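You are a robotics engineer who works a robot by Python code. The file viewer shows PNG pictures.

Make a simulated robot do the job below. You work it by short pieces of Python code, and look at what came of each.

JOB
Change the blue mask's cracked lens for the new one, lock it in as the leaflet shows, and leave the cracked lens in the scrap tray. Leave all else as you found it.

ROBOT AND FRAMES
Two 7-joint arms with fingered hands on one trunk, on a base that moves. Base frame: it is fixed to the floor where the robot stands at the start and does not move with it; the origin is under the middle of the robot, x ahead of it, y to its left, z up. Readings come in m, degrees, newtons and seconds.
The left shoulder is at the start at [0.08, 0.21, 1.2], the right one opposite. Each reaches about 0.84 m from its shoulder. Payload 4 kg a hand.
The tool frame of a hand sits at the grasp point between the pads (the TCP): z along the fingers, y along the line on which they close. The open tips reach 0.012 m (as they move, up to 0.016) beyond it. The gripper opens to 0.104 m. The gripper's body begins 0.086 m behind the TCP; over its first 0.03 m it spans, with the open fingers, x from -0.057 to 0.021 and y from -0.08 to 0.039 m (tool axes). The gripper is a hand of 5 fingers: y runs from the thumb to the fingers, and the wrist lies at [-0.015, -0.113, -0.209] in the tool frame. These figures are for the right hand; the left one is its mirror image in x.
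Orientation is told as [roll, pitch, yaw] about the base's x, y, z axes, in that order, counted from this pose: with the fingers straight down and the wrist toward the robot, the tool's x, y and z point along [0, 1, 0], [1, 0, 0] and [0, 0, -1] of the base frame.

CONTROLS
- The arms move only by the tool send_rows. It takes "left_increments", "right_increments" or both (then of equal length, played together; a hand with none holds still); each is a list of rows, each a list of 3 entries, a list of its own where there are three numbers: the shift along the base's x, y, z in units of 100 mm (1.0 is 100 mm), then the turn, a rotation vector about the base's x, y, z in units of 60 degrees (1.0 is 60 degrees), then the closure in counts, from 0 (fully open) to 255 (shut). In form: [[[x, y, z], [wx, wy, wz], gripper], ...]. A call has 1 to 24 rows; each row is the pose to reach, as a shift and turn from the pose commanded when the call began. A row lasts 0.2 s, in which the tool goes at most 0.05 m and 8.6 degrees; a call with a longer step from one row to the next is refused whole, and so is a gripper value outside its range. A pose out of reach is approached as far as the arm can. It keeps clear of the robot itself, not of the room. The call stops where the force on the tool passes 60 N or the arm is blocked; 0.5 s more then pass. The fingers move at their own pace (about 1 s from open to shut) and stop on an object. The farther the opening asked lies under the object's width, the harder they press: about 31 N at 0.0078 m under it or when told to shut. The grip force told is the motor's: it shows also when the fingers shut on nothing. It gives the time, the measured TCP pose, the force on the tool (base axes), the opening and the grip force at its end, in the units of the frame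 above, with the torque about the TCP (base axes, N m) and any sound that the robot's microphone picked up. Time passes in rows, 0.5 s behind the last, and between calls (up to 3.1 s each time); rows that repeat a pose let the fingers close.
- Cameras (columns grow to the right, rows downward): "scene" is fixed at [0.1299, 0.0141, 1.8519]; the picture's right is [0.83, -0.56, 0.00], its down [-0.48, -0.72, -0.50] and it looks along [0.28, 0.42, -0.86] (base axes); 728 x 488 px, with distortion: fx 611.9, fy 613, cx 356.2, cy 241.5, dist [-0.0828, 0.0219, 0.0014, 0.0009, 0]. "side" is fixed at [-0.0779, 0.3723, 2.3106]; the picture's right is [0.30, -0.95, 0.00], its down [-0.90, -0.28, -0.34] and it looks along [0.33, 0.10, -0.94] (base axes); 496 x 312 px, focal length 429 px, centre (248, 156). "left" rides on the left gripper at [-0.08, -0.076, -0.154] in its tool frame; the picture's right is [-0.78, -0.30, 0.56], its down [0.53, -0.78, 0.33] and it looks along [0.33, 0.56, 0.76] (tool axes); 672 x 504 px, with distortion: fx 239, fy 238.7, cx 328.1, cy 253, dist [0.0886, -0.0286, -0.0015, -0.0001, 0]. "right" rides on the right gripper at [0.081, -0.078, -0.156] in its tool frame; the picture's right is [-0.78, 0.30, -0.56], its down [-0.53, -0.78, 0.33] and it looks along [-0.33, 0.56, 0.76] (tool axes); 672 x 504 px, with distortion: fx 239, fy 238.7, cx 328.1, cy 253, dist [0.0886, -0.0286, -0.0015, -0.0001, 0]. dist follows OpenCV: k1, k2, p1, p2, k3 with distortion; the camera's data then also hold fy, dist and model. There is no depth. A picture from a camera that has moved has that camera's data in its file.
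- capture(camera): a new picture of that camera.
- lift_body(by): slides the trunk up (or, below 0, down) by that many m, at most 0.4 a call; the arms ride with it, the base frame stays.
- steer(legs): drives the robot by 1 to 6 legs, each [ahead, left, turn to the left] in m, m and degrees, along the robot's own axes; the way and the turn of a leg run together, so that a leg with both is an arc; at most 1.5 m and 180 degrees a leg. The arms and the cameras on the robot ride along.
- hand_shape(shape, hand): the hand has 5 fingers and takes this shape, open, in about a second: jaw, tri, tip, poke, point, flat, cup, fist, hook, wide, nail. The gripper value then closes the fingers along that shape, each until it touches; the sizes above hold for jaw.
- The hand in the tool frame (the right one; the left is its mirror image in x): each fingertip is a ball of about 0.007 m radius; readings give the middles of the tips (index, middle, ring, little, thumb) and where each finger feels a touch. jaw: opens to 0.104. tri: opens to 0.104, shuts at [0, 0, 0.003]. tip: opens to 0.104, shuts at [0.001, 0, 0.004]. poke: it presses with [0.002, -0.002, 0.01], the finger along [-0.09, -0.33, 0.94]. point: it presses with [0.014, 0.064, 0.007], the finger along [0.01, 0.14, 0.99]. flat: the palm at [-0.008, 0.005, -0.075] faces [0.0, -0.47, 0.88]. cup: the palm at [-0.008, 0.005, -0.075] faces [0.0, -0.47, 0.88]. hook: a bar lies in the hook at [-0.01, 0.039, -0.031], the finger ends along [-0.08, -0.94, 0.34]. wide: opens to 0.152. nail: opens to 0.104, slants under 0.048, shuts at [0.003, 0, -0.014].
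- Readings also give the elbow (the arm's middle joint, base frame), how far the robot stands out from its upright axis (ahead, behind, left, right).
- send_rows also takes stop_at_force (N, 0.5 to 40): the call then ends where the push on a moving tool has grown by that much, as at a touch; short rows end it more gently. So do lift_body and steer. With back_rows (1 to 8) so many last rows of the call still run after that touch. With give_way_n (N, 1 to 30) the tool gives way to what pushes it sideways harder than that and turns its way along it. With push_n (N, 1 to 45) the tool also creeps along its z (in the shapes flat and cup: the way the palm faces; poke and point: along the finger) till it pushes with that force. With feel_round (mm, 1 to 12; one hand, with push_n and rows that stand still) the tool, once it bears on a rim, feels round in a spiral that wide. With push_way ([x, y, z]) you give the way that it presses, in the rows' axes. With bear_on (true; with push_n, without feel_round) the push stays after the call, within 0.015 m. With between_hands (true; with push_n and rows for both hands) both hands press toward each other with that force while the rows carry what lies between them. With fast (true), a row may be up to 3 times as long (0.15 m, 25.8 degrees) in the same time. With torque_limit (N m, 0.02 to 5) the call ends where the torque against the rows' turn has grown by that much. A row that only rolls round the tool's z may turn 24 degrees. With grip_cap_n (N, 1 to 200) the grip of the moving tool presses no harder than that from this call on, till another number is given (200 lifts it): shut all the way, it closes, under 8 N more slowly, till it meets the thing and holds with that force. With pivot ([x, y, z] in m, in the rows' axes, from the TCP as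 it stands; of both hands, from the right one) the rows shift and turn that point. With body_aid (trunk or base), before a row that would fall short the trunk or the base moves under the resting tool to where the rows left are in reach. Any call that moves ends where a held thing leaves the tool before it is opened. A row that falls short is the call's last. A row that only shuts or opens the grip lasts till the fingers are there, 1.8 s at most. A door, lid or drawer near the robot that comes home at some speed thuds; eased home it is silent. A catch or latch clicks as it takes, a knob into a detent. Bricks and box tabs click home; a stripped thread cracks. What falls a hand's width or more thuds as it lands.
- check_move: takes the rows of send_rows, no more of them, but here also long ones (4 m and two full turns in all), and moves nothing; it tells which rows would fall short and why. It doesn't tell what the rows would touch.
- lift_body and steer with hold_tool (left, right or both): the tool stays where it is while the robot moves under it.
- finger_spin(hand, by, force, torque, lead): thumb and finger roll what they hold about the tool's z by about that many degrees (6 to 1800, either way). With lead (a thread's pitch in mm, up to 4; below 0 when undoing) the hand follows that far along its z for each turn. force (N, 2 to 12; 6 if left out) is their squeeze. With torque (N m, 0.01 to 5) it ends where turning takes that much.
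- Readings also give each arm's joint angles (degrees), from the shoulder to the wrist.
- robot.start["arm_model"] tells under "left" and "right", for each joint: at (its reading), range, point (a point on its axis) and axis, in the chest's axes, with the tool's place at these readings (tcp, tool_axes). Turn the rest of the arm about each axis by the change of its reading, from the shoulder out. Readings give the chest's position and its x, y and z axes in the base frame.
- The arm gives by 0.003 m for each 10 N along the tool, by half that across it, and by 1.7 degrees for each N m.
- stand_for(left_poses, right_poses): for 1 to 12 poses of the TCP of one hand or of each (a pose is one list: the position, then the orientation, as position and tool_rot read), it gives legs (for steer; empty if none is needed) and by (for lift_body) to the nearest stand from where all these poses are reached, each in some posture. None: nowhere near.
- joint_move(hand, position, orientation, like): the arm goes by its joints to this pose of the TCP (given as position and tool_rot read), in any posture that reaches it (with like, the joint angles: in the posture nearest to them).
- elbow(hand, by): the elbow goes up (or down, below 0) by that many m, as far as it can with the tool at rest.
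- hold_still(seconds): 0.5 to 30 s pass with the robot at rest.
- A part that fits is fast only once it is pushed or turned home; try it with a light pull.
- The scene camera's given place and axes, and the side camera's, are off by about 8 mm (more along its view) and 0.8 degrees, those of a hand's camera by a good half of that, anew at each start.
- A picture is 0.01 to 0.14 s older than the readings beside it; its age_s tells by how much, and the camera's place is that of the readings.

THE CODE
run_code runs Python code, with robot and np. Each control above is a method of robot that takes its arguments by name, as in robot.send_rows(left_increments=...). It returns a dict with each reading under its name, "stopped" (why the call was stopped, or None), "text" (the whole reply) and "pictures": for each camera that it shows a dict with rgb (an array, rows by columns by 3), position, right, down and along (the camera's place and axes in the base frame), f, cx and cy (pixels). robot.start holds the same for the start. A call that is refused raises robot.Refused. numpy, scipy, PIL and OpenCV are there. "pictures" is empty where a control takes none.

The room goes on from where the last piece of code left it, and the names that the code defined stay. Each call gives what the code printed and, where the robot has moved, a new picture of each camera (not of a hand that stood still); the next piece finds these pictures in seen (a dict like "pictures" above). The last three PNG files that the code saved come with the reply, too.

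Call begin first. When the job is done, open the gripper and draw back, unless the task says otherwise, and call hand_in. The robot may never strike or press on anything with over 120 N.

Request:
begin()

```text
The code runs in /workdir/runs/start0.
clock: 0.0
left_position: [0.357, 0.4875, 1.1278]
left_tool_rot: [-0.1, 0.2, -0.1]
left_force: [-0.2, -0.8, -0.5]
left_torque: [-0.03, 0.01, 0.02]
left_opening: 0.1035
left_gripper_force: 0.0
left_shape: jaw
left_fingertips: [[-0.0058, 0.0582, 0.0031], [0.0109, 0.0588, 0.0039], [0.0278, 0.0599, 0.0001], [0.0424, 0.0567, -0.0186], [-0.0002, -0.0591, 0.0017]]
left_joint angles: [82.2, 67.8, -26.0, 98.8, 69.5, -115.3, -8.5]
left_elbow: [0.1082, 0.4812, 1.0707]
right_position: [0.4545, 0.0455, 1.0931]
right_tool_rot: [-0.1, 0.1, 0.0]
right_force: [0.2, 0.3, 0.8]
right_torque: [-0.01, 0.0, -0.01]
right_opening: 0.1034
right_gripper_force: 0.1
right_shape: jaw
right_fingertips: [[0.0061, 0.0578, 0.003], [-0.0103, 0.059, 0.004], [-0.0278, 0.0585, 0.0003], [-0.0435, 0.0573, -0.0194], [-0.0004, -0.0592, 0.0022]]
right_joint angles: [-56.2, 59.5, 17.5, 97.3, -44.4, -115.3, 9.1]
right_elbow: [0.2154, -0.0013, 1.0303]
trunk travel left (down, up): [-0.575, 0.265]
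robot x, y, heading: [0.0006, -0.0011, -0.0]
stands out: [0.531, 0.27, 0.551, 0.297]
chest position: [0.002, 0.0026, 1.2004]
chest axes: [[1.0, 0.0, -0.0019], [0.0, 1.0, -0.002], [0.0019, 0.002, 1.0]]
at 0 s; pictures: scene, right, left, side
```

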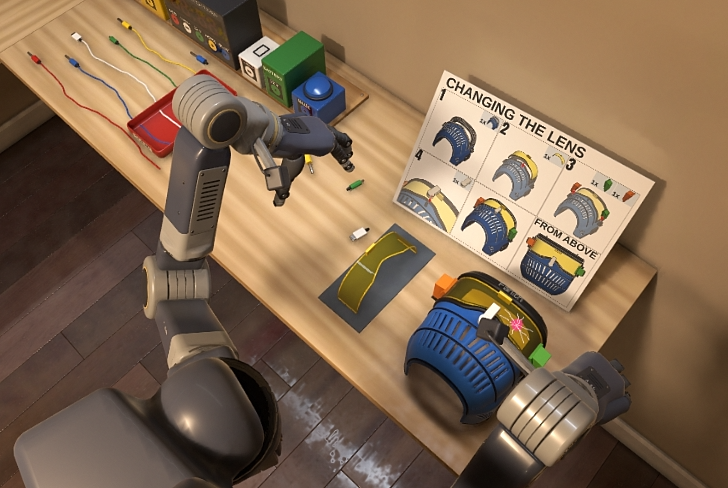

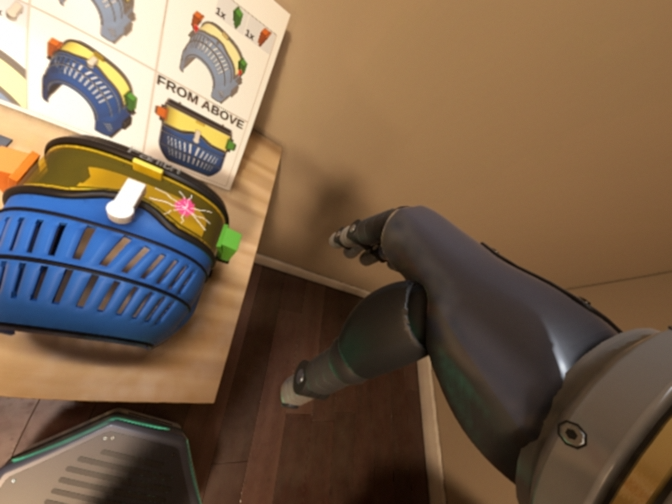

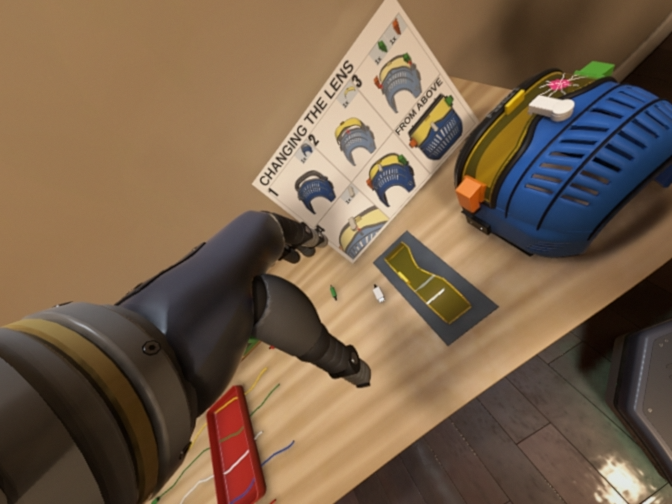

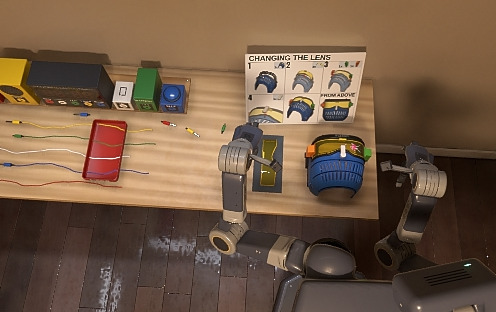

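```python
from PIL import Image
import numpy as np, cv2, json
print(robot.start.keys())
P=robot.start['pictures']
for k,v in P.items():
    print(k,{a:(b if a!='rgb' else b.shape) for a,b in v.items()})
print(robot.start['arm_model'])
def crop(img,box,s,name):
    im=Image.fromarray(img).crop(box); im=im.resize((int(im.width*s),int(im.height*s)),Image.LANCZOS); im.save(name)
crop(P['scene']['rgb'],(380,60,670,320),4,'a.png')
crop(P['scene']['rgb'],(300,200,580,440),4,'b.png')
crop(P['right']['rgb'],(0,0,300,360),3.5,'c.png')
```

```text
dict_keys(['stopped', 'text', 'clock', 'left_position', 'left_tool_rot', 'left_force', 'left_torque', 'left_opening', 'left_gripper_force', 'left_shape', 'left_fingertips', 'left_joint angles', 'left_elbow', 'right_position', 'right_tool_rot', 'right_force', 'right_torque', 'right_opening', 'right_gripper_force', 'right_shape', 'right_fingertips', 'right_joint angles', 'right_elbow', 'trunk travel left (down, up)', 'robot x, y, heading', 'stands out', 'chest position', 'chest axes', 'pictures', 'arm_model'])
scene {'position': array([0.1299, 0.0141, 1.8519]), 'right': array([ 0.8317, -0.5552,  0.    ]), 'down': array([-0.4801, -0.7193, -0.5021]), 'along': array([ 0.2788,  0.4176, -0.8648]), 'f': 611.9, 'cx': 356.2, 'cy': 241.5, 'fy': 613.0, 'dist': array([-0.0828,  0.0219,  0.0014,  0.0009,  0.    ]), 'model': 'radial', 'age_s': 0.092, 'rgb': (488, 728, 3)}
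right {'position': array([0.3768, 0.1262, 1.2503]), 'right': array([ 0.2981, -0.7737,  0.5591]), 'down': array([-0.7761, -0.5374, -0.3299]), 'along': array([ 0.5556, -0.3356, -0.7607]), 'f': 239.0, 'cx': 328.1, 'cy': 253.0, 'fy': 238.7, 'dist': array([ 0.0886, -0.0286, -0.0015, -0.0001,  0.    ]), 'model': 'radial', 'age_s': 0.034, 'rgb': (504, 672, 3)}
left {'position': array([0.2811, 0.4084, 1.2812]), 'right': array([-0.2971, -0.7771, -0.5548]), 'down': array([-0.7772,  0.5343, -0.3323]), 'along': array([ 0.5548,  0.3325, -0.7627]), 'f': 239.0, 'cx': 328.1, 'cy': 253.0, 'fy': 238.7, 'dist': array([ 0.0886, -0.0286, -0.0015, -0.0001,  0.    ]), 'model': 'radial', 'age_s': 0.038, 'rgb': (504, 672, 3)}
side {'position': array([-0.0779,  0.3723,  2.3106]), 'right': array([ 0.2995, -0.9541,  0.    ]), 'down': array([-0.8966, -0.2814, -0.342 ]), 'along': array([ 0.3263,  0.1024, -0.9397]), 'f': 428.6, 'cx': 248.0, 'cy': 156.0, 'age_s': 0.061, 'rgb': (312, 496, 3)}
{'left': {'at': [82.18, 67.8, -26.04, 98.82, 69.53, -115.34, -8.47], 'range': [[-107.0, 107.0], [-66.0, 124.0], [-147.0, 147.0], [2.0, 147.0], [-164.0, 164.0], [-115.0, 115.0], [-172.0, 172.0]], 'point': [[0.0776, 0.2074, 0.0707], [0.0777, 0.2075, 0.0007], [0.0891, 0.2902, -0.0331], [0.1061, 0.4775, -0.1287], [0.1458, 0.471, -0.0393], [0.2385, 0.4978, 0.1405], [0.2807, 0.4979, 0.0847]], 'axis': [[-0.0019, -0.002, 1.0], [0.9907, -0.136, 0.0016], [-0.1267, -0.918, 0.3758], [0.8683, -0.2857, -0.4054], [-0.4544, -0.131, -0.8811], [0.1175, -0.9893, 0.0865], [-0.6035, -0.002, 0.7974]], 'slides': [False, False, False, False, False, False, False], 'tcp': [0.3524, 0.4833, -0.0685], 'tool_axes': [[-0.0002, 1.0, 0.0024], [1.0, 0.0001, 0.0021], [0.0021, 0.0024, -1.0]]}, 'right': {'at': [-56.21, 59.53, 17.5, 97.26, -44.45, -115.35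, 9.1], 'range': [[-107.0, 107.0], [-66.0, 124.0], [-147.0, 147.0], [2.0, 147.0], [-164.0, 164.0], [-115.0, 115.0], [-172.0, 172.0]], 'point': [[0.0776, -0.2126, 0.0698], [0.0777, -0.2124, -0.0002], [0.121, -0.1479, -0.0456], [0.2115, -0.0019, -0.1681], [0.2441, -0.0032, -0.0756], [0.3364, 0.0254, 0.104], [0.3787, 0.0256, 0.0482]], 'axis': [[0.0019, 0.002, -1.0], [0.8311, -0.5561, 0.0004], [0.4803, 0.7173, -0.5048], [0.7083, -0.6566, -0.2592], [0.4526, 0.1406, 0.8806], [0.1263, -0.9876, 0.0927], [0.604, 0.0024, -0.797]], 'slides': [False, False, False, False, False, False, False], 'tcp': [0.4504, 0.0411, -0.1048], 'tool_axes': [[-0.0003, 1.0, 0.0028], [1.0, 0.0003, 0.0028], [0.0028, 0.0028, -1.0]]}}
at 0 s; pictures: a.png, b.png, c.png
```

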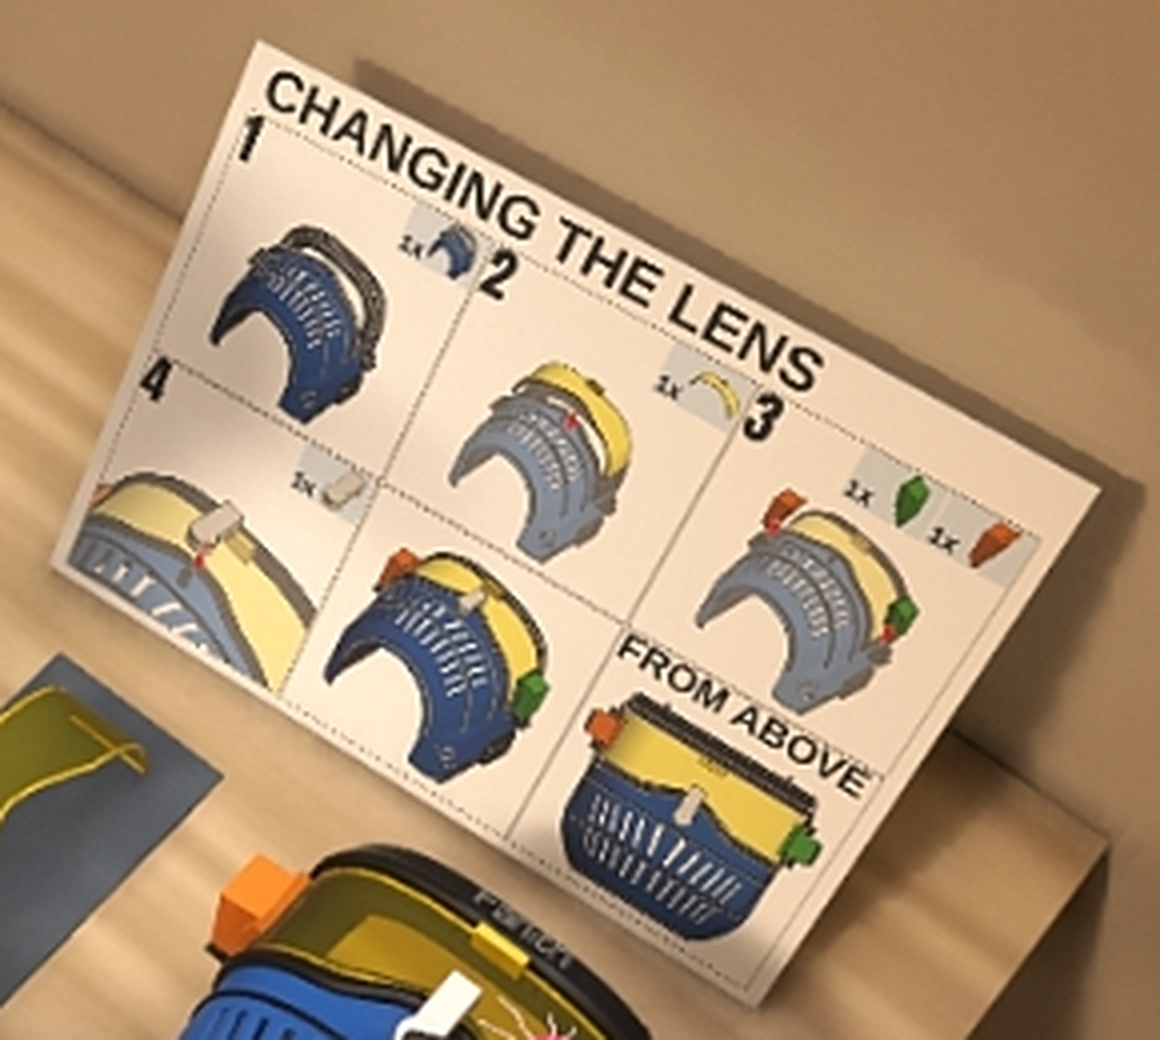

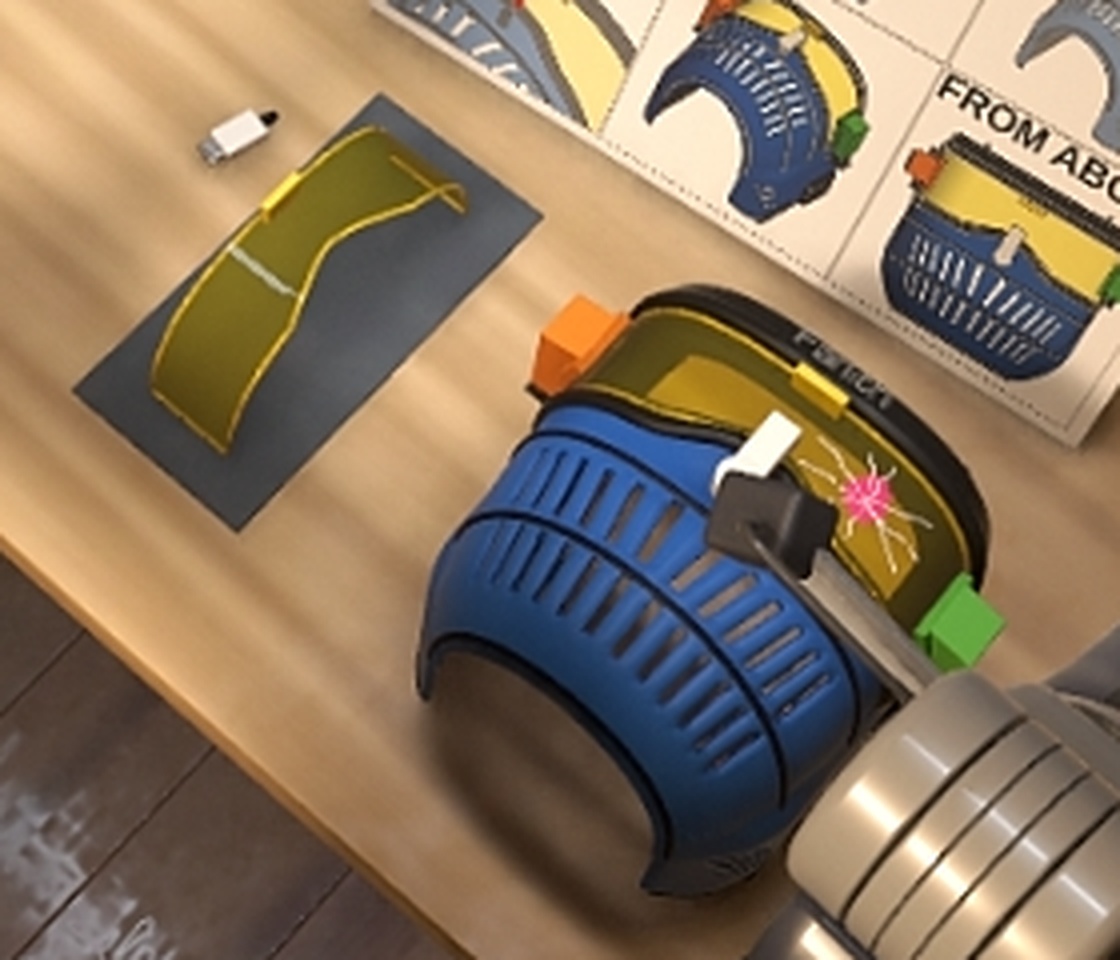

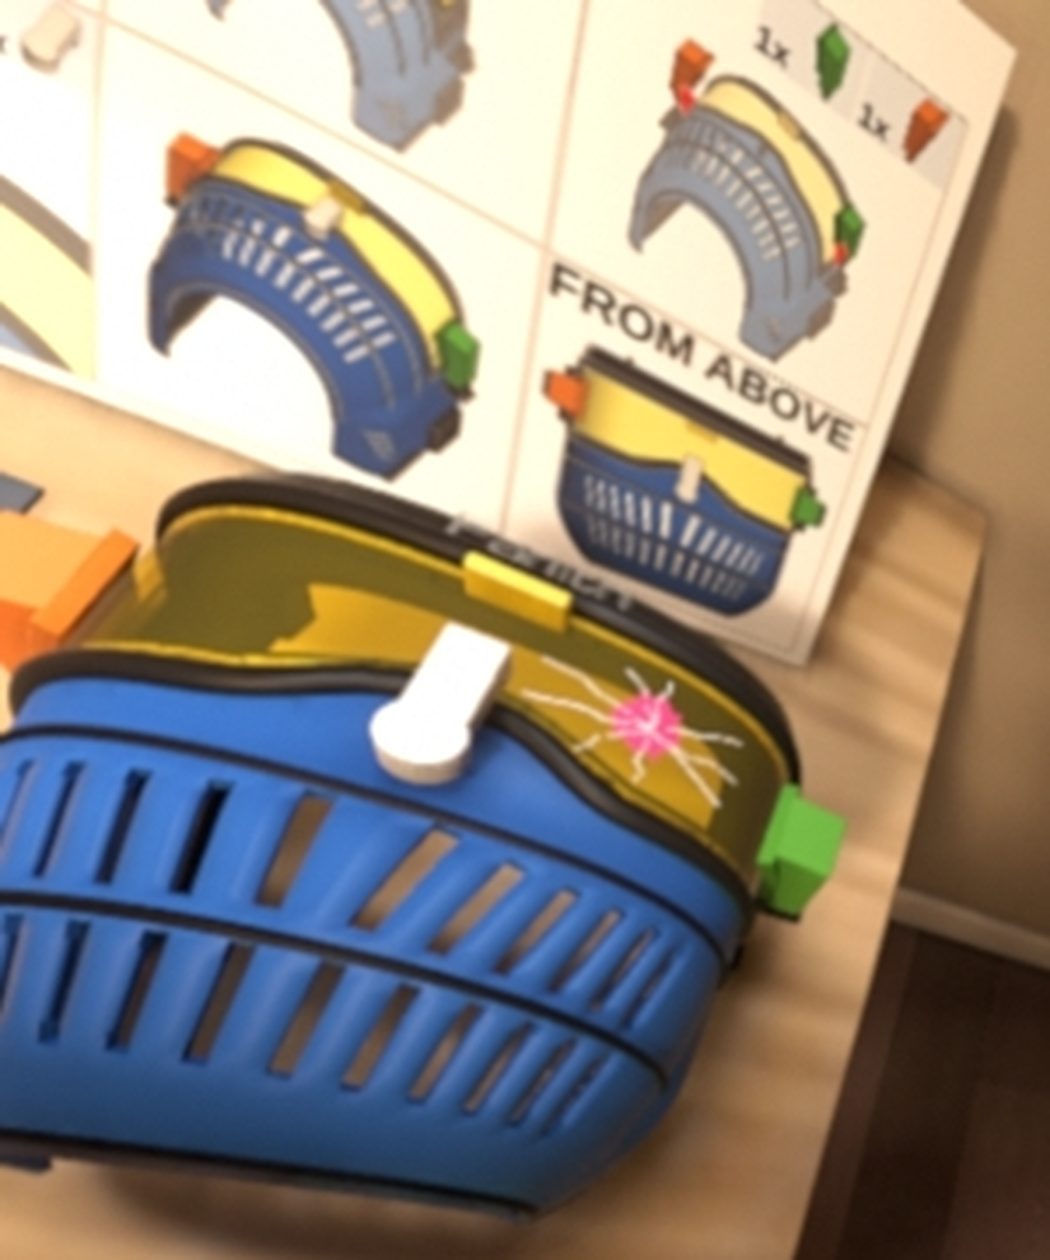

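```python
from scipy.spatial.transform import Rotation as Rot
R0=np.array([[0,1,0],[1,0,0],[0,0,-1.]]).T
def rpy2R(r): return Rot.from_euler('xyz',r,degrees=True).as_matrix()@R0
def R2rpy(R): return Rot.from_matrix(R@R0.T).as_euler('xyz',degrees=True)
def Kd(c):
    K=np.array([[c['f'],0,c['cx']],[0,c.get('fy',c['f']),c['cy']],[0,0,1.]])
    return K,np.array(c.get('dist',np.zeros(5)),float)
def camR(c):
    M=np.array([c['right'],c['down'],c['along']],float)
    u,s,vt=np.linalg.svd(M); return u@vt
def ray(c,uv):
    K,d=Kd(c)
    p=cv2.undistortPointsIter(np.array([[uv]],float),K,d,None,None,(3,100,1e-9))[0,0]
    v=camR(c).T@np.array([p[0],p[1],1]); return np.array(c['position'],float),v/np.linalg.norm(v)
def proj(c,X):
    K,d=Kd(c); X=np.atleast_2d(np.array(X,float))
    Xc=(X-np.array(c['position']))@camR(c).T
    return cv2.projectPoints(Xc,np.zeros(3),np.zeros(3),K,d)[0][:,0]
def tri(obs):
    A=np.zeros((3,3));b=np.zeros(3)
    for c,uv in obs:
        o,v=ray(c,uv);M=np.eye(3)-np.outer(v,v);A+=M;b+=M@o
    X=np.linalg.solve(A,b)
    return X.round(4),[ (proj(c,X)[0]-uv).round(1).tolist() for c,uv in obs]
def onz(c,uv,z):
    o,v=ray(c,uv);return (o+v*(z-o[2])/v[2]).round(4)
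S,Rr,L,Sd=P['scene'],P['right'],P['left'],P['side']
print('pink',tri([(S,(517,324.5)),(Rr,(185,206)),(L,(560,84)),(Sd,(355,148))]))
print('green',tri([(S,(542,355)),(Rr,(231,239)),(L,(597,67)),(Sd,(368,152))]))
print('orange',tri([(S,(444,281)),(L,(470,188)),(Sd,(311,150))]))
print('white',tri([(S,(492,311)),(Rr,(131,190)),(L,(540,102)),(Sd,(343,149))]))
print('mat corner',tri([(S,(359.5,333)),(L,(499,308)),(Sd,(281,193))]))
print('mat corner',tri([(S,(318.5,297)),(L,(447,346)),(Sd,(252,191))]))
print('mat corner',tri([(S,(436,253.5)),(L,(407,231)),(Sd,(284,136))]))
print('table corner',tri([(S,(657,270)),(Rr,(282,147)),(Sd,(373,80))]))
print('table corner',tri([(Rr,(214,403)),(Sd,(378,219))]))
crop(Sd['rgb'],(0,40,250,220),5,'a.png')
crop(Sd['rgb'],(220,40,420,220),6,'b.png')
crop(L['rgb'],(340,0,672,350),3.5,'c.png')
```

```text
pink (array([0.5327, 0.1831, 0.9571]), [[-7.4, 2.6], [6.6, 0.5], [-2.7, -1.7], [0.3, -1.3]])
green (array([0.5472, 0.1267, 0.9211]), [[-7.5, 3.3], [3.3, -2.9], [-4.5, 0.6], [1.7, -0.7]])
orange (array([0.5017, 0.3176, 0.9151]), [[-5.2, 3.8], [-3.8, -0.2], [1.7, -1.7]])
white (array([0.5083, 0.2213, 0.9772]), [[-7.5, 0.4], [9.3, -0.4], [0.0, -0.0], [0.9, -1.1]])
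mat corner (array([0.3653, 0.375 , 0.7503]), [[-5.7, 3.0], [-4.8, -2.9], [1.6, -1.0]])
mat corner (array([0.3415, 0.4841, 0.745 ]), [[-5.1, 3.2], [-3.1, -3.2], [1.0, -1.1]])
mat corner (array([0.5962, 0.4299, 0.7449]), [[-3.7, 4.0], [-2.4, -0.5], [1.1, -1.5]])
table corner (array([0.9397, 0.1497, 0.7654]), [[-6.5, 0.9], [2.2, 1.4], [0.8, -2.2]])
table corner (array([0.3578, 0.0188, 0.8014]), [[-3.5, -1.0], [1.5, 0.3]])
at 0 s; pictures: a.png, b.png, c.png
```

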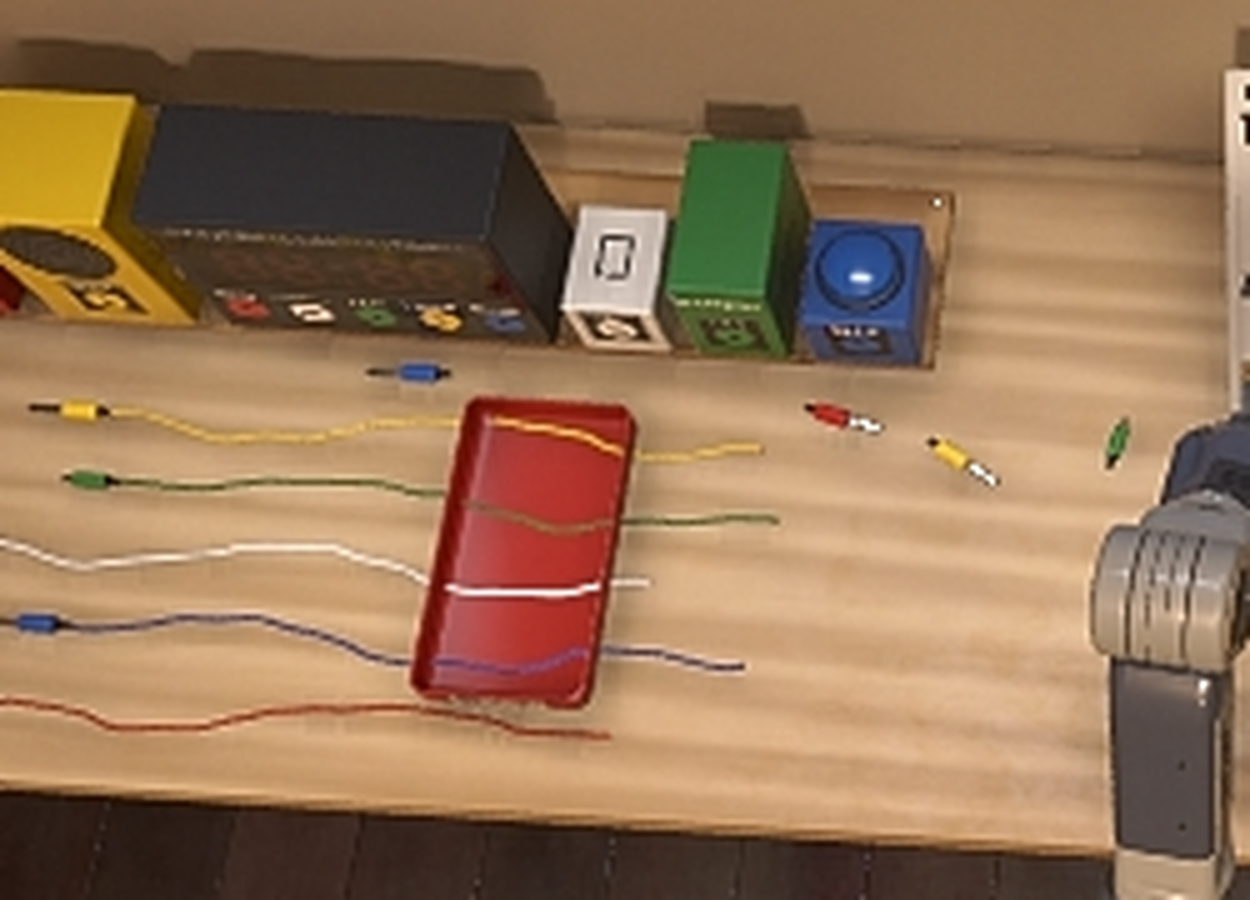

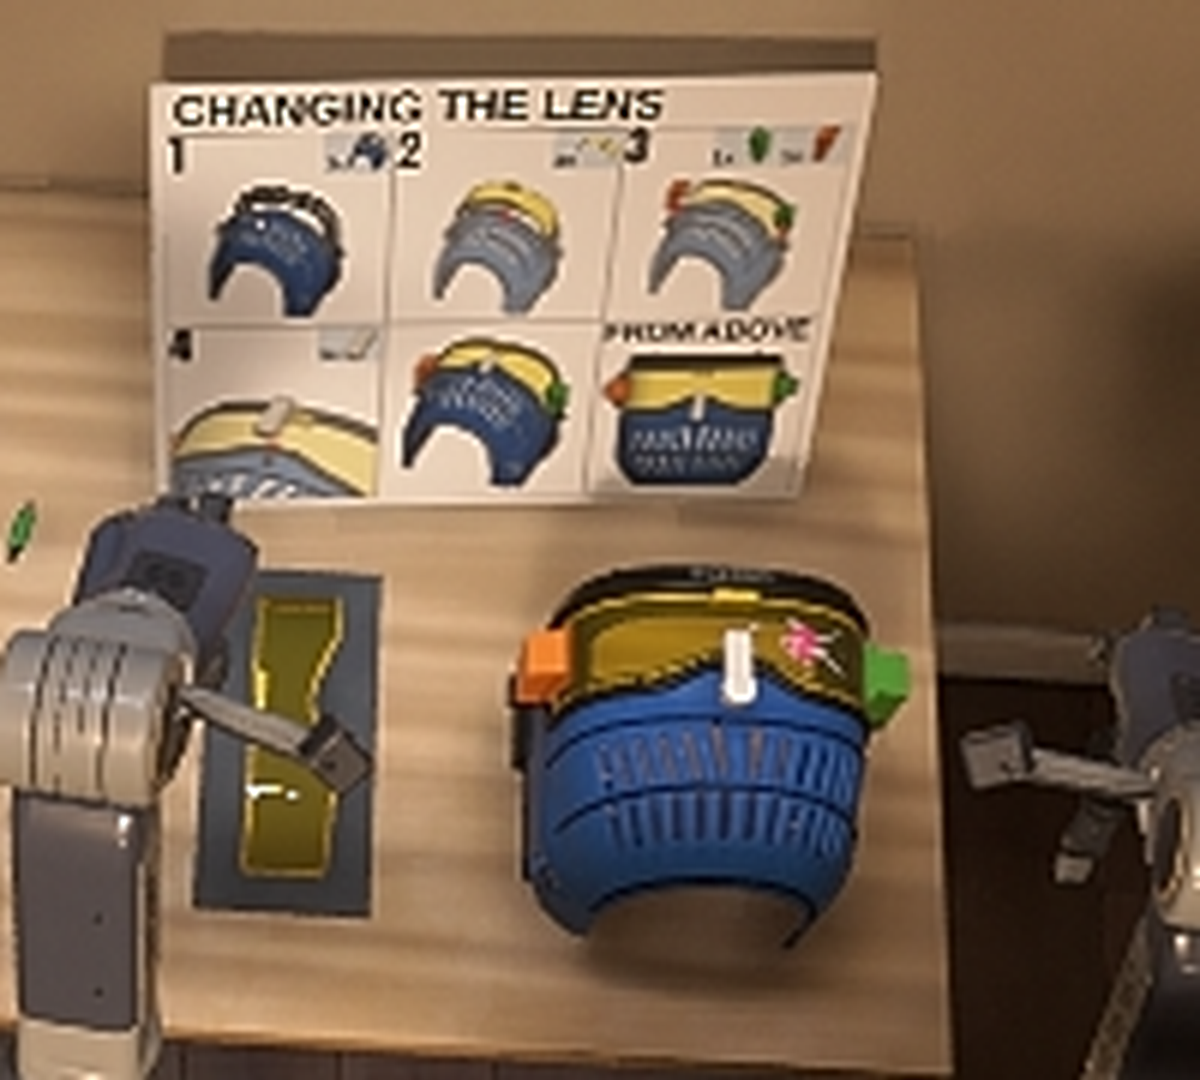

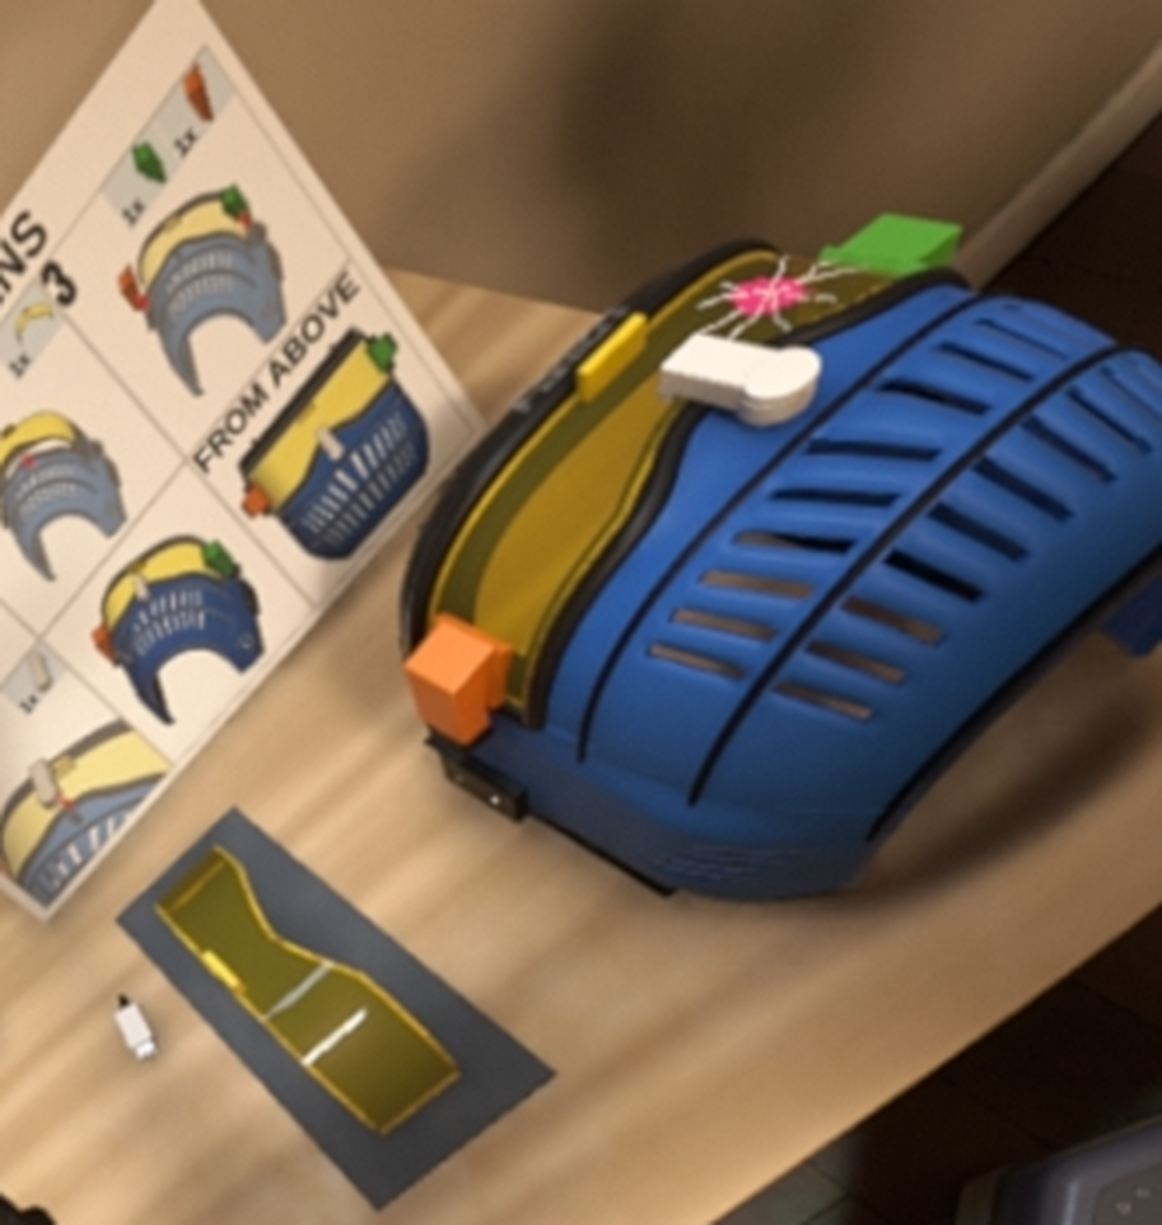

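```python
print('TL',tri([(S,(445,70)),(L,(252,183)),(Sd,(245,54))]))
print('TR',tri([(S,(655,182)),(Rr,(290,14)),(Sd,(366,52))]))
print('BR',tri([(S,(570,311)),(Rr,(230,189)),(Sd,(353.5,123))]))
print('BL',tri([(S,(393,202)),(L,(353,262))]))
for uv in [(94,120),(127,121),(118,181),(83,178)]: print('tray',onz(Sd,uv,0.77))
for uv in [(0,198),(378,219),(373,80)]: print('table',onz(Sd,uv,0.75))
print('lens',tri([(S,(370,249)),(L,(403,277))]), tri([(S,(356.5,313)),(L,(471,307)),(Sd,(275.5,185.5))]), tri([(S,(338,298)),(L,(449,323)),(Sd,(260.5,185))]))

ST={'r':robot.start}
def upd(r):
    ST['r']=r; return r
def pose(h):
    r=ST['r']; return np.array(r[h+'_position'],float), rpy2R(r[h+'_tool_rot'])
GR={'left':0,'right':0}
def brief(r,h=None):
    for hh in ([h] if h else ['left','right']):
        if hh+'_position' in r:
            print(hh,'p',r[hh+'_position'],'rot',r[hh+'_tool_rot'],'F',r[hh+'_force'],'T',r[hh+'_torque'],'open',r[hh+'_opening'],'gf',r[hh+'_gripper_force'])
    if r.get('stopped'): print('STOPPED',r['stopped'])
    ex={k:v for k,v in r.items() if not (k.startswith('left_') or k.startswith('right_')) and k not in ('stopped','text','pictures','clock','trunk travel left (down, up)','robot x, y, heading','stands out','chest position','chest axes')}
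    if ex: print(ex)
def mkrows(h,p=None,R=None,g=None,step=0.03,astep=6,n=None):
    p0,Ra=pose(h)
    d=np.zeros(3) if p is None else np.array(p,float)-p0
    w=np.zeros(3) if R is None else Rot.from_matrix(R@Ra.T).as_rotvec(degrees=True)
    if n is None: n=max(1,int(np.ceil(max(np.linalg.norm(d)/step,np.linalg.norm(w)/astep))))
    g=GR[h] if g is None else g
    return [[(d*10*(i+1)/n).tolist(),(w/60*(i+1)/n).tolist(),g] for i in range(n)]
def chk(h,p,R):
    r=robot.check_move(**{h+'_increments':mkrows(h,p,R,step=0.05,astep=10)[-24:]}); print(r['text']); return r
print(robot.check_move(right_increments=mkrows('right',[0.5,0.1,1.12],rpy2R([0,0,13])))['text'])
```

```text
TL (array([0.7389, 0.6335, 1.0208]), [[-2.7, 1.7], [-0.5, 1.4], [1.7, -1.8]])
TR (array([0.856 , 0.2324, 1.0438]), [[-6.6, -0.8], [2.3, 3.4], [1.6, -1.6]])
BR (array([0.7289, 0.1841, 0.7597]), [[-6.8, 1.7], [3.2, 0.8], [0.6, -2.3]])
BL (array([0.6105, 0.5901, 0.7324]), [[-0.4, 1.7], [-1.3, -0.5]])
tray [0.4193 1.1652 0.77  ]
tray [0.4543 1.0393 0.77  ]
tray [0.2162 0.9749 0.77  ]
tray [0.1876 1.105  0.77  ]
table [0.0266 1.3776 0.75  ]
table [0.3719 0.0123 0.75  ]
table [0.9387 0.1487 0.75  ]
lens (array([0.4663, 0.477 , 0.83  ]), [[-1.9, 2.2], [-2.1, -2.2]]) (array([0.3824, 0.4074, 0.7619]), [[-4.6, 3.0], [-2.2, -3.5], [0.3, -1.0]]) (array([0.374 , 0.4599, 0.7448]), [[-4.2, 3.2], [-3.1, -1.8], [1.1, -1.2]])
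every row is in reach
right fingertips at the last pose, as now bent (base frame): [[0.554, 0.118, 1.118], [0.559, 0.101, 1.117], [0.563, 0.085, 1.121], [0.564, 0.07, 1.14], [0.441, 0.086, 1.118]]
at 0 s; pictures: scene, side
```

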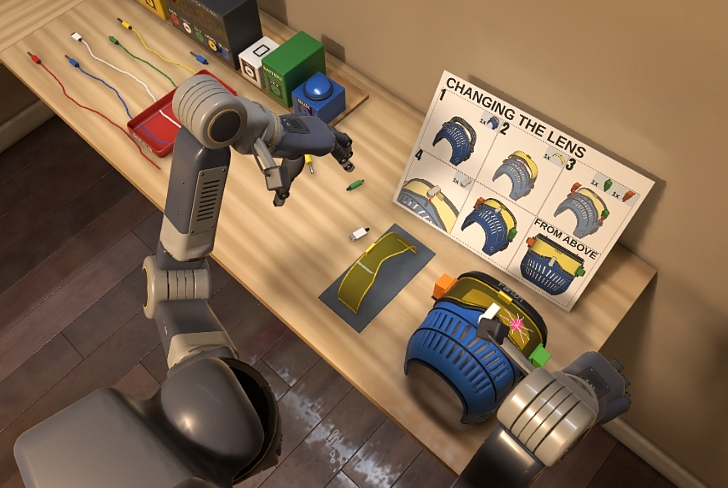

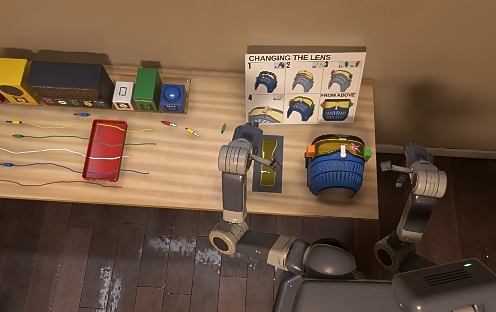

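```python
import pickle
DB=[]
def snap(h,tag=''):
    r=robot.capture(camera=h)
    c=r['pictures'][h]; c=dict(c); c['cam']=h; c['tag']=tag
    if h in('left','right'):
        if h+'_position' in r: upd(r)
        c['p'],c['R']=pose(h); c['tips']=ST['r'][h+'_fingertips']
    DB.append(c); print('pic',len(DB)-1,h,tag); return c
def go(h,p=None,R=None,g=None,step=0.03,astep=6,n=None,quiet=False,hold=0,**kw):
    rows=mkrows(h,p,R,g,step,astep,n)
    if g is not None: GR[h]=g
    if len(rows)+hold>24:
        p0,Ra=pose(h)
        k=int(np.ceil((len(rows)+hold)/20))
        pm=None if p is None else p0+(np.array(p)-p0)/k
        Rm=None if R is None else Rot.from_rotvec(Rot.from_matrix(R@Ra.T).as_rotvec()/k).as_matrix()@Ra
        r=go(h,pm,Rm,g,step,astep,None,True,**kw)
        if r.get('stopped'): return r
        return go(h,p,R,g,step,astep,None,quiet,hold,**kw)
    rows+= [rows[-1]]*hold
    r=upd(robot.send_rows(**{h+'_increments':rows},**kw))
    if not quiet or r.get('stopped'): brief(r,h)
    return r
r=upd(robot.lift_body(by=0.17)); print(r['text'])
r=go('right',[0.50,0.10,1.12],rpy2R([0,0,13]))
print(r['text'])
c=snap('right'); print(c.keys())
crop(c['rgb'],(0,0,400,400),3,'a.png')
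```

```text
clock: 2.6
left_position: [0.357, 0.4884, 1.2972]
left_tool_rot: [-0.2, 0.3, -0.1]
left_force: [0.4, 0.1, -0.7]
left_torque: [0.0, 0.0, 0.02]
left_opening: 0.1035
left_gripper_force: 0.1
left_shape: jaw
left_fingertips: [[-0.0058, 0.0582, 0.0031], [0.0109, 0.0588, 0.0039], [0.0278, 0.0599, 0.0001], [0.0424, 0.0567, -0.0186], [-0.0002, -0.0591, 0.0017]]
left_joint angles: [82.2, 67.8, -26.0, 98.7, 69.5, -115.4, -8.5]
left_elbow: [0.1072, 0.4821, 1.2437]
right_position: [0.4549, 0.0463, 1.2622]
right_tool_rot: [-0.1, 0.1, 0.0]
right_force: [-0.1, -0.3, 0.4]
right_torque: [0.04, 0.01, 0.04]
right_opening: 0.1034
right_gripper_force: 0.0
right_shape: jaw
right_fingertips: [[0.0061, 0.0578, 0.003], [-0.0103, 0.059, 0.004], [-0.0278, 0.0585, 0.0003], [-0.0435, 0.0573, -0.0194], [-0.0004, -0.0592, 0.0022]]
right_joint angles: [-56.1, 59.5, 17.5, 97.2, -44.3, -115.4, 9.1]
right_elbow: [0.2153, 0.0024, 1.1999]
trunk travel left (down, up): [-0.745, 0.095]
robot x, y, heading: [0.0006, -0.0011, -0.0]
stands out: [0.531, 0.27, 0.551, 0.297]
chest position: [0.0037, 0.0036, 1.3696]
chest axes: [[1.0, 0.0, -0.0019], [0.0, 1.0, -0.0021], [0.0019, 0.0021, 1.0]]
right p [0.4988, 0.0995, 1.1213] rot [-0.1, 0.2, 12.9] F [-0.3, 0.0, -0.1] T [-0.03, -0.01, 0.02] open 0.1036 gf 0.1
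{"right joints allow a turn about the tool's z of": [110.0, -140.0]}
clock: 4.3
left_position: [0.3575, 0.4881, 1.2975]
left_tool_rot: [-0.2, 0.3, -0.1]
left_force: [-0.3, -0.6, 0.2]
left_torque: [0.01, 0.0, -0.03]
left_opening: 0.1035
left_gripper_force: 0.2
left_shape: jaw
left_fingertips: [[-0.0058, 0.0582, 0.0031], [0.0109, 0.0588, 0.0039], [0.0278, 0.0599, 0.0001], [0.0424, 0.0567, -0.0186], [-0.0002, -0.0591, 0.0017]]
left_joint angles: [82.1, 67.8, -26.0, 98.8, 69.5, -115.4, -8.5]
left_elbow: [0.1072, 0.4821, 1.2437]
right_position: [0.4988, 0.0995, 1.1213]
right_tool_rot: [-0.1, 0.2, 12.9]
right_force: [-0.3, 0.0, -0.1]
right_torque: [-0.03, -0.01, 0.02]
right_opening: 0.1036
right_gripper_force: 0.1
right_shape: jaw
right_fingertips: [[0.0061, 0.0578, 0.003], [-0.0103, 0.059, 0.004], [-0.0278, 0.0585, 0.0003], [-0.0435, 0.0573, -0.0194], [-0.0004, -0.0592, 0.0022]]
right_joint angles: [-61.7, 45.6, 31.4, 86.1, -32.6, -87.5, 8.1]
right_elbow: [0.1674, -0.0292, 1.1501]
right joints allow a turn about the tool's z of: [110.0, -140.0]
trunk travel left (down, up): [-0.745, 0.095]
robot x, y, heading: [0.0006, -0.0011, -0.0]
stands out: [0.578, 0.27, 0.551, 0.298]
chest position: [0.0041, 0.0036, 1.37]
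chest axes: [[1.0, 0.0, -0.0022], [0.0, 1.0, -0.0021], [0.0022, 0.0021, 1.0]]
pic 0 right 
dict_keys(['position', 'right', 'down', 'along', 'f', 'cx', 'cy', 'fy', 'dist', 'model', 'age_s', 'rgb', 'cam', 'tag', 'p', 'R', 'tips'])
at 4 s; pictures: scene, right, left, side, a.png
```

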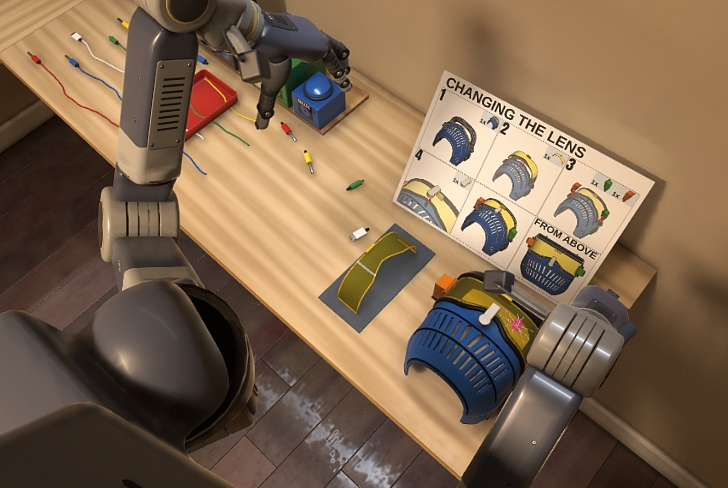

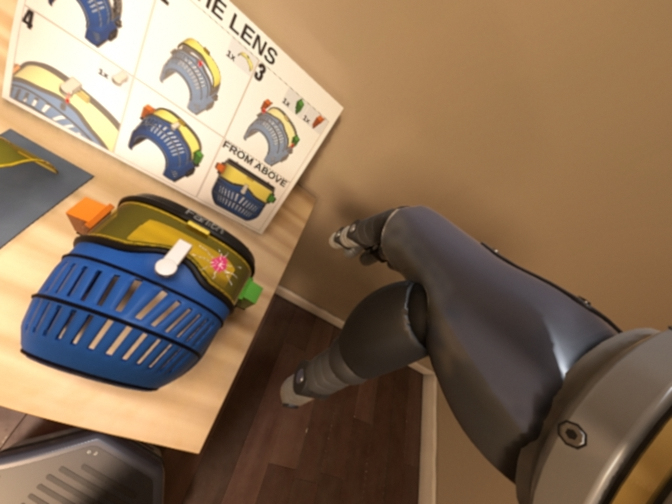

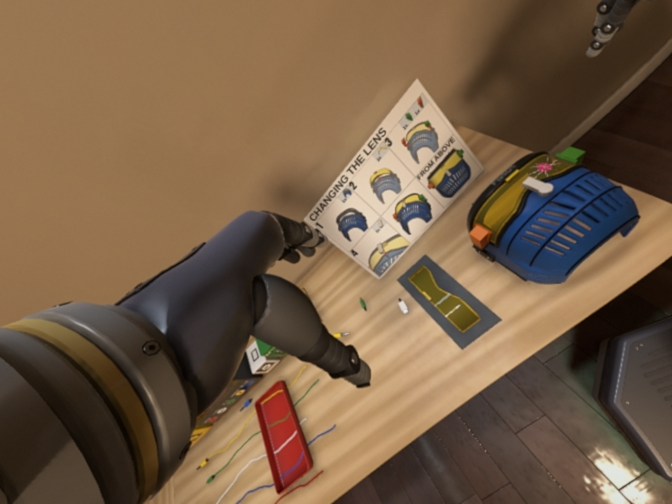

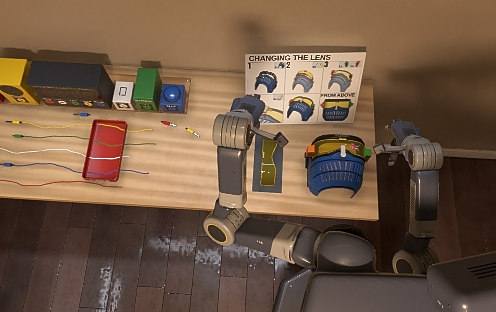

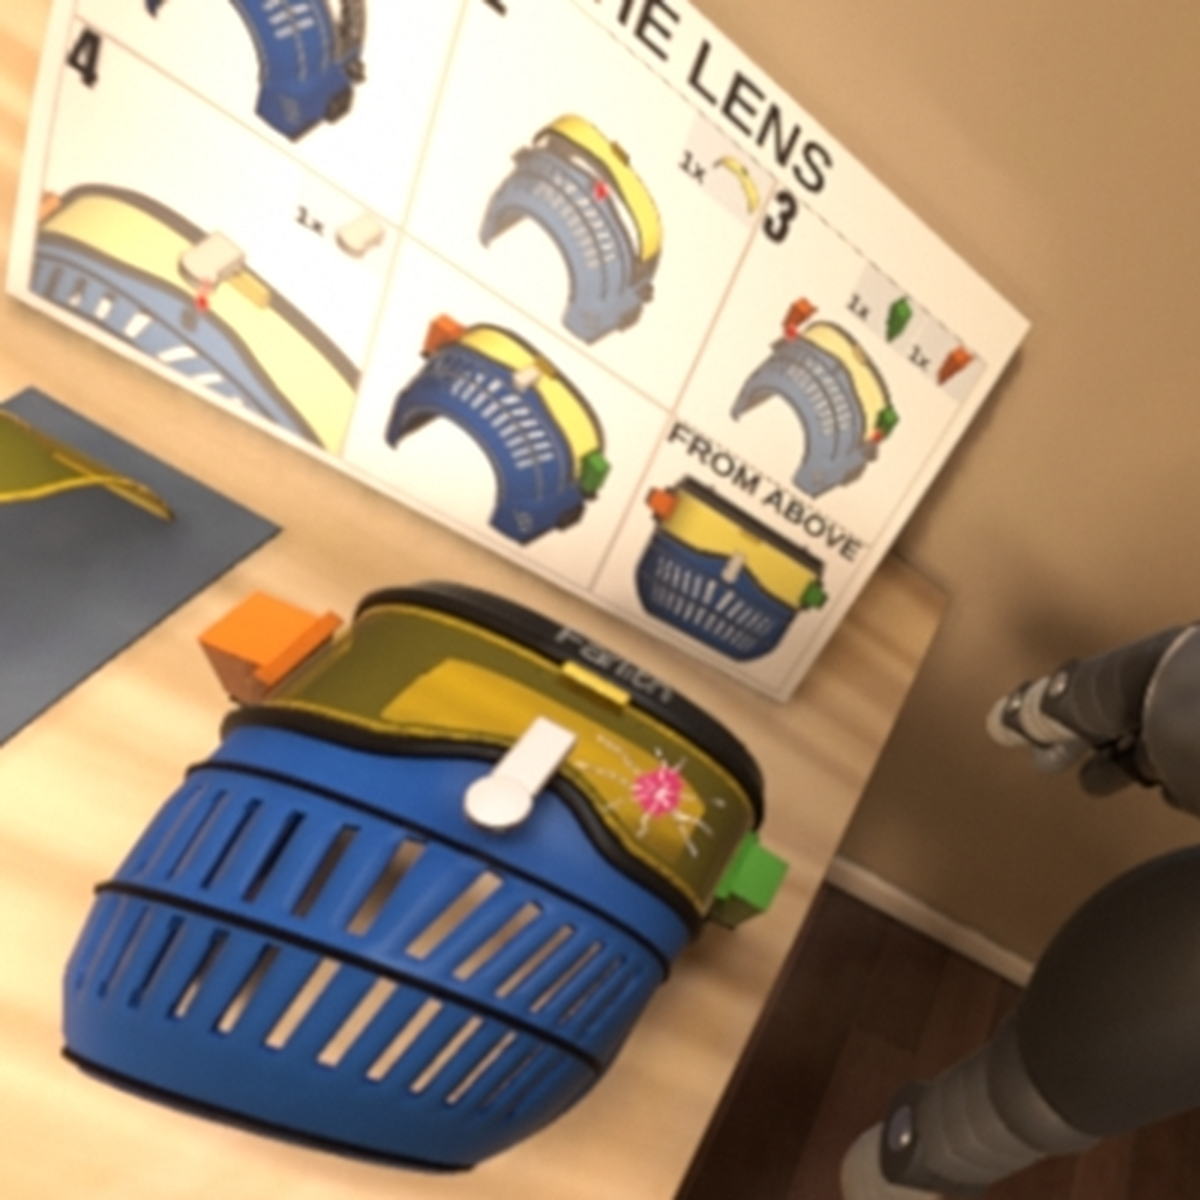

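```python
def rect(c,center,ax,ay,w,hh,res=0.0002,name=None,grid=None):
    # orthographic resample onto a plane: ax to the right, ay up
    ax=np.array(ax,float);ay=np.array(ay,float)
    nx,ny=int(w/res),int(hh/res)
    X,Y=np.meshgrid((np.arange(nx)-nx/2)*res,-(np.arange(ny)-ny/2)*res)
    pts=np.array(center)+X.reshape(-1,1)*ax+Y.reshape(-1,1)*ay
    uv=fproj(c,pts).reshape(ny,nx,2).astype(np.float32)
    im=cv2.remap(c['rgb'],uv[...,0],uv[...,1],cv2.INTER_CUBIC)
    if name: Image.fromarray(im).save(name)
    return im
def fproj(c,X):
    K,d=Kd(c); Xc=(np.atleast_2d(X)-np.array(c['position']))@camR(c).T
    x=Xc[:,0]/Xc[:,2];y=Xc[:,1]/Xc[:,2];r2=x*x+y*y
    k=1+d[0]*r2+d[1]*r2*r2
    xd=x*k+2*d[2]*x*y+d[3]*(r2+2*x*x); yd=y*k+d[2]*(r2+2*y*y)+2*d[3]*x*y
    return np.stack([K[0,0]*xd+K[0,2],K[1,1]*yd+K[1,2]],1)
r=go('left',[0.55,0.48,1.10],rpy2R([0,-20,-15]));c=snap('left')
r=go('left',[0.60,0.46,0.95],rpy2R([0,-20,-15]));c=snap('left','leaflet')
TL,TR,BR=np.array([0.7389,0.6335,1.03]),np.array([0.856,0.2324,1.03]),np.array([0.7289,0.1841,0.75])
lax=(TR-TL)/np.linalg.norm(TR-TL); lay=TR-BR; lay-=lax*(lay@lax); lay/=np.linalg.norm(lay)
rect(c,(TL+BR)/2,lax,lay,0.46,0.36,0.0003,'a.png');
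```

```text
left p [0.548, 0.479, 1.1008] rot [0.2, -20.1, -14.7] F [0.4, 0.4, 0.1] T [-0.03, 0.02, 0.0] open 0.1035 gf 0.1
{"left joints allow a turn about the tool's z of": [100.0, -220.0]}
pic 1 left 
left p [0.6014, 0.4597, 0.9497] rot [-0.1, -20.0, -15.3] F [0.0, -0.3, -0.6] T [-0.01, 0.0, 0.0] open 0.1035 gf 0.0
{"left joints allow a turn about the tool's z of": [40.0, -160.0]}
pic 2 left leaflet
at 9 s; pictures: scene, left, side, a.png
```

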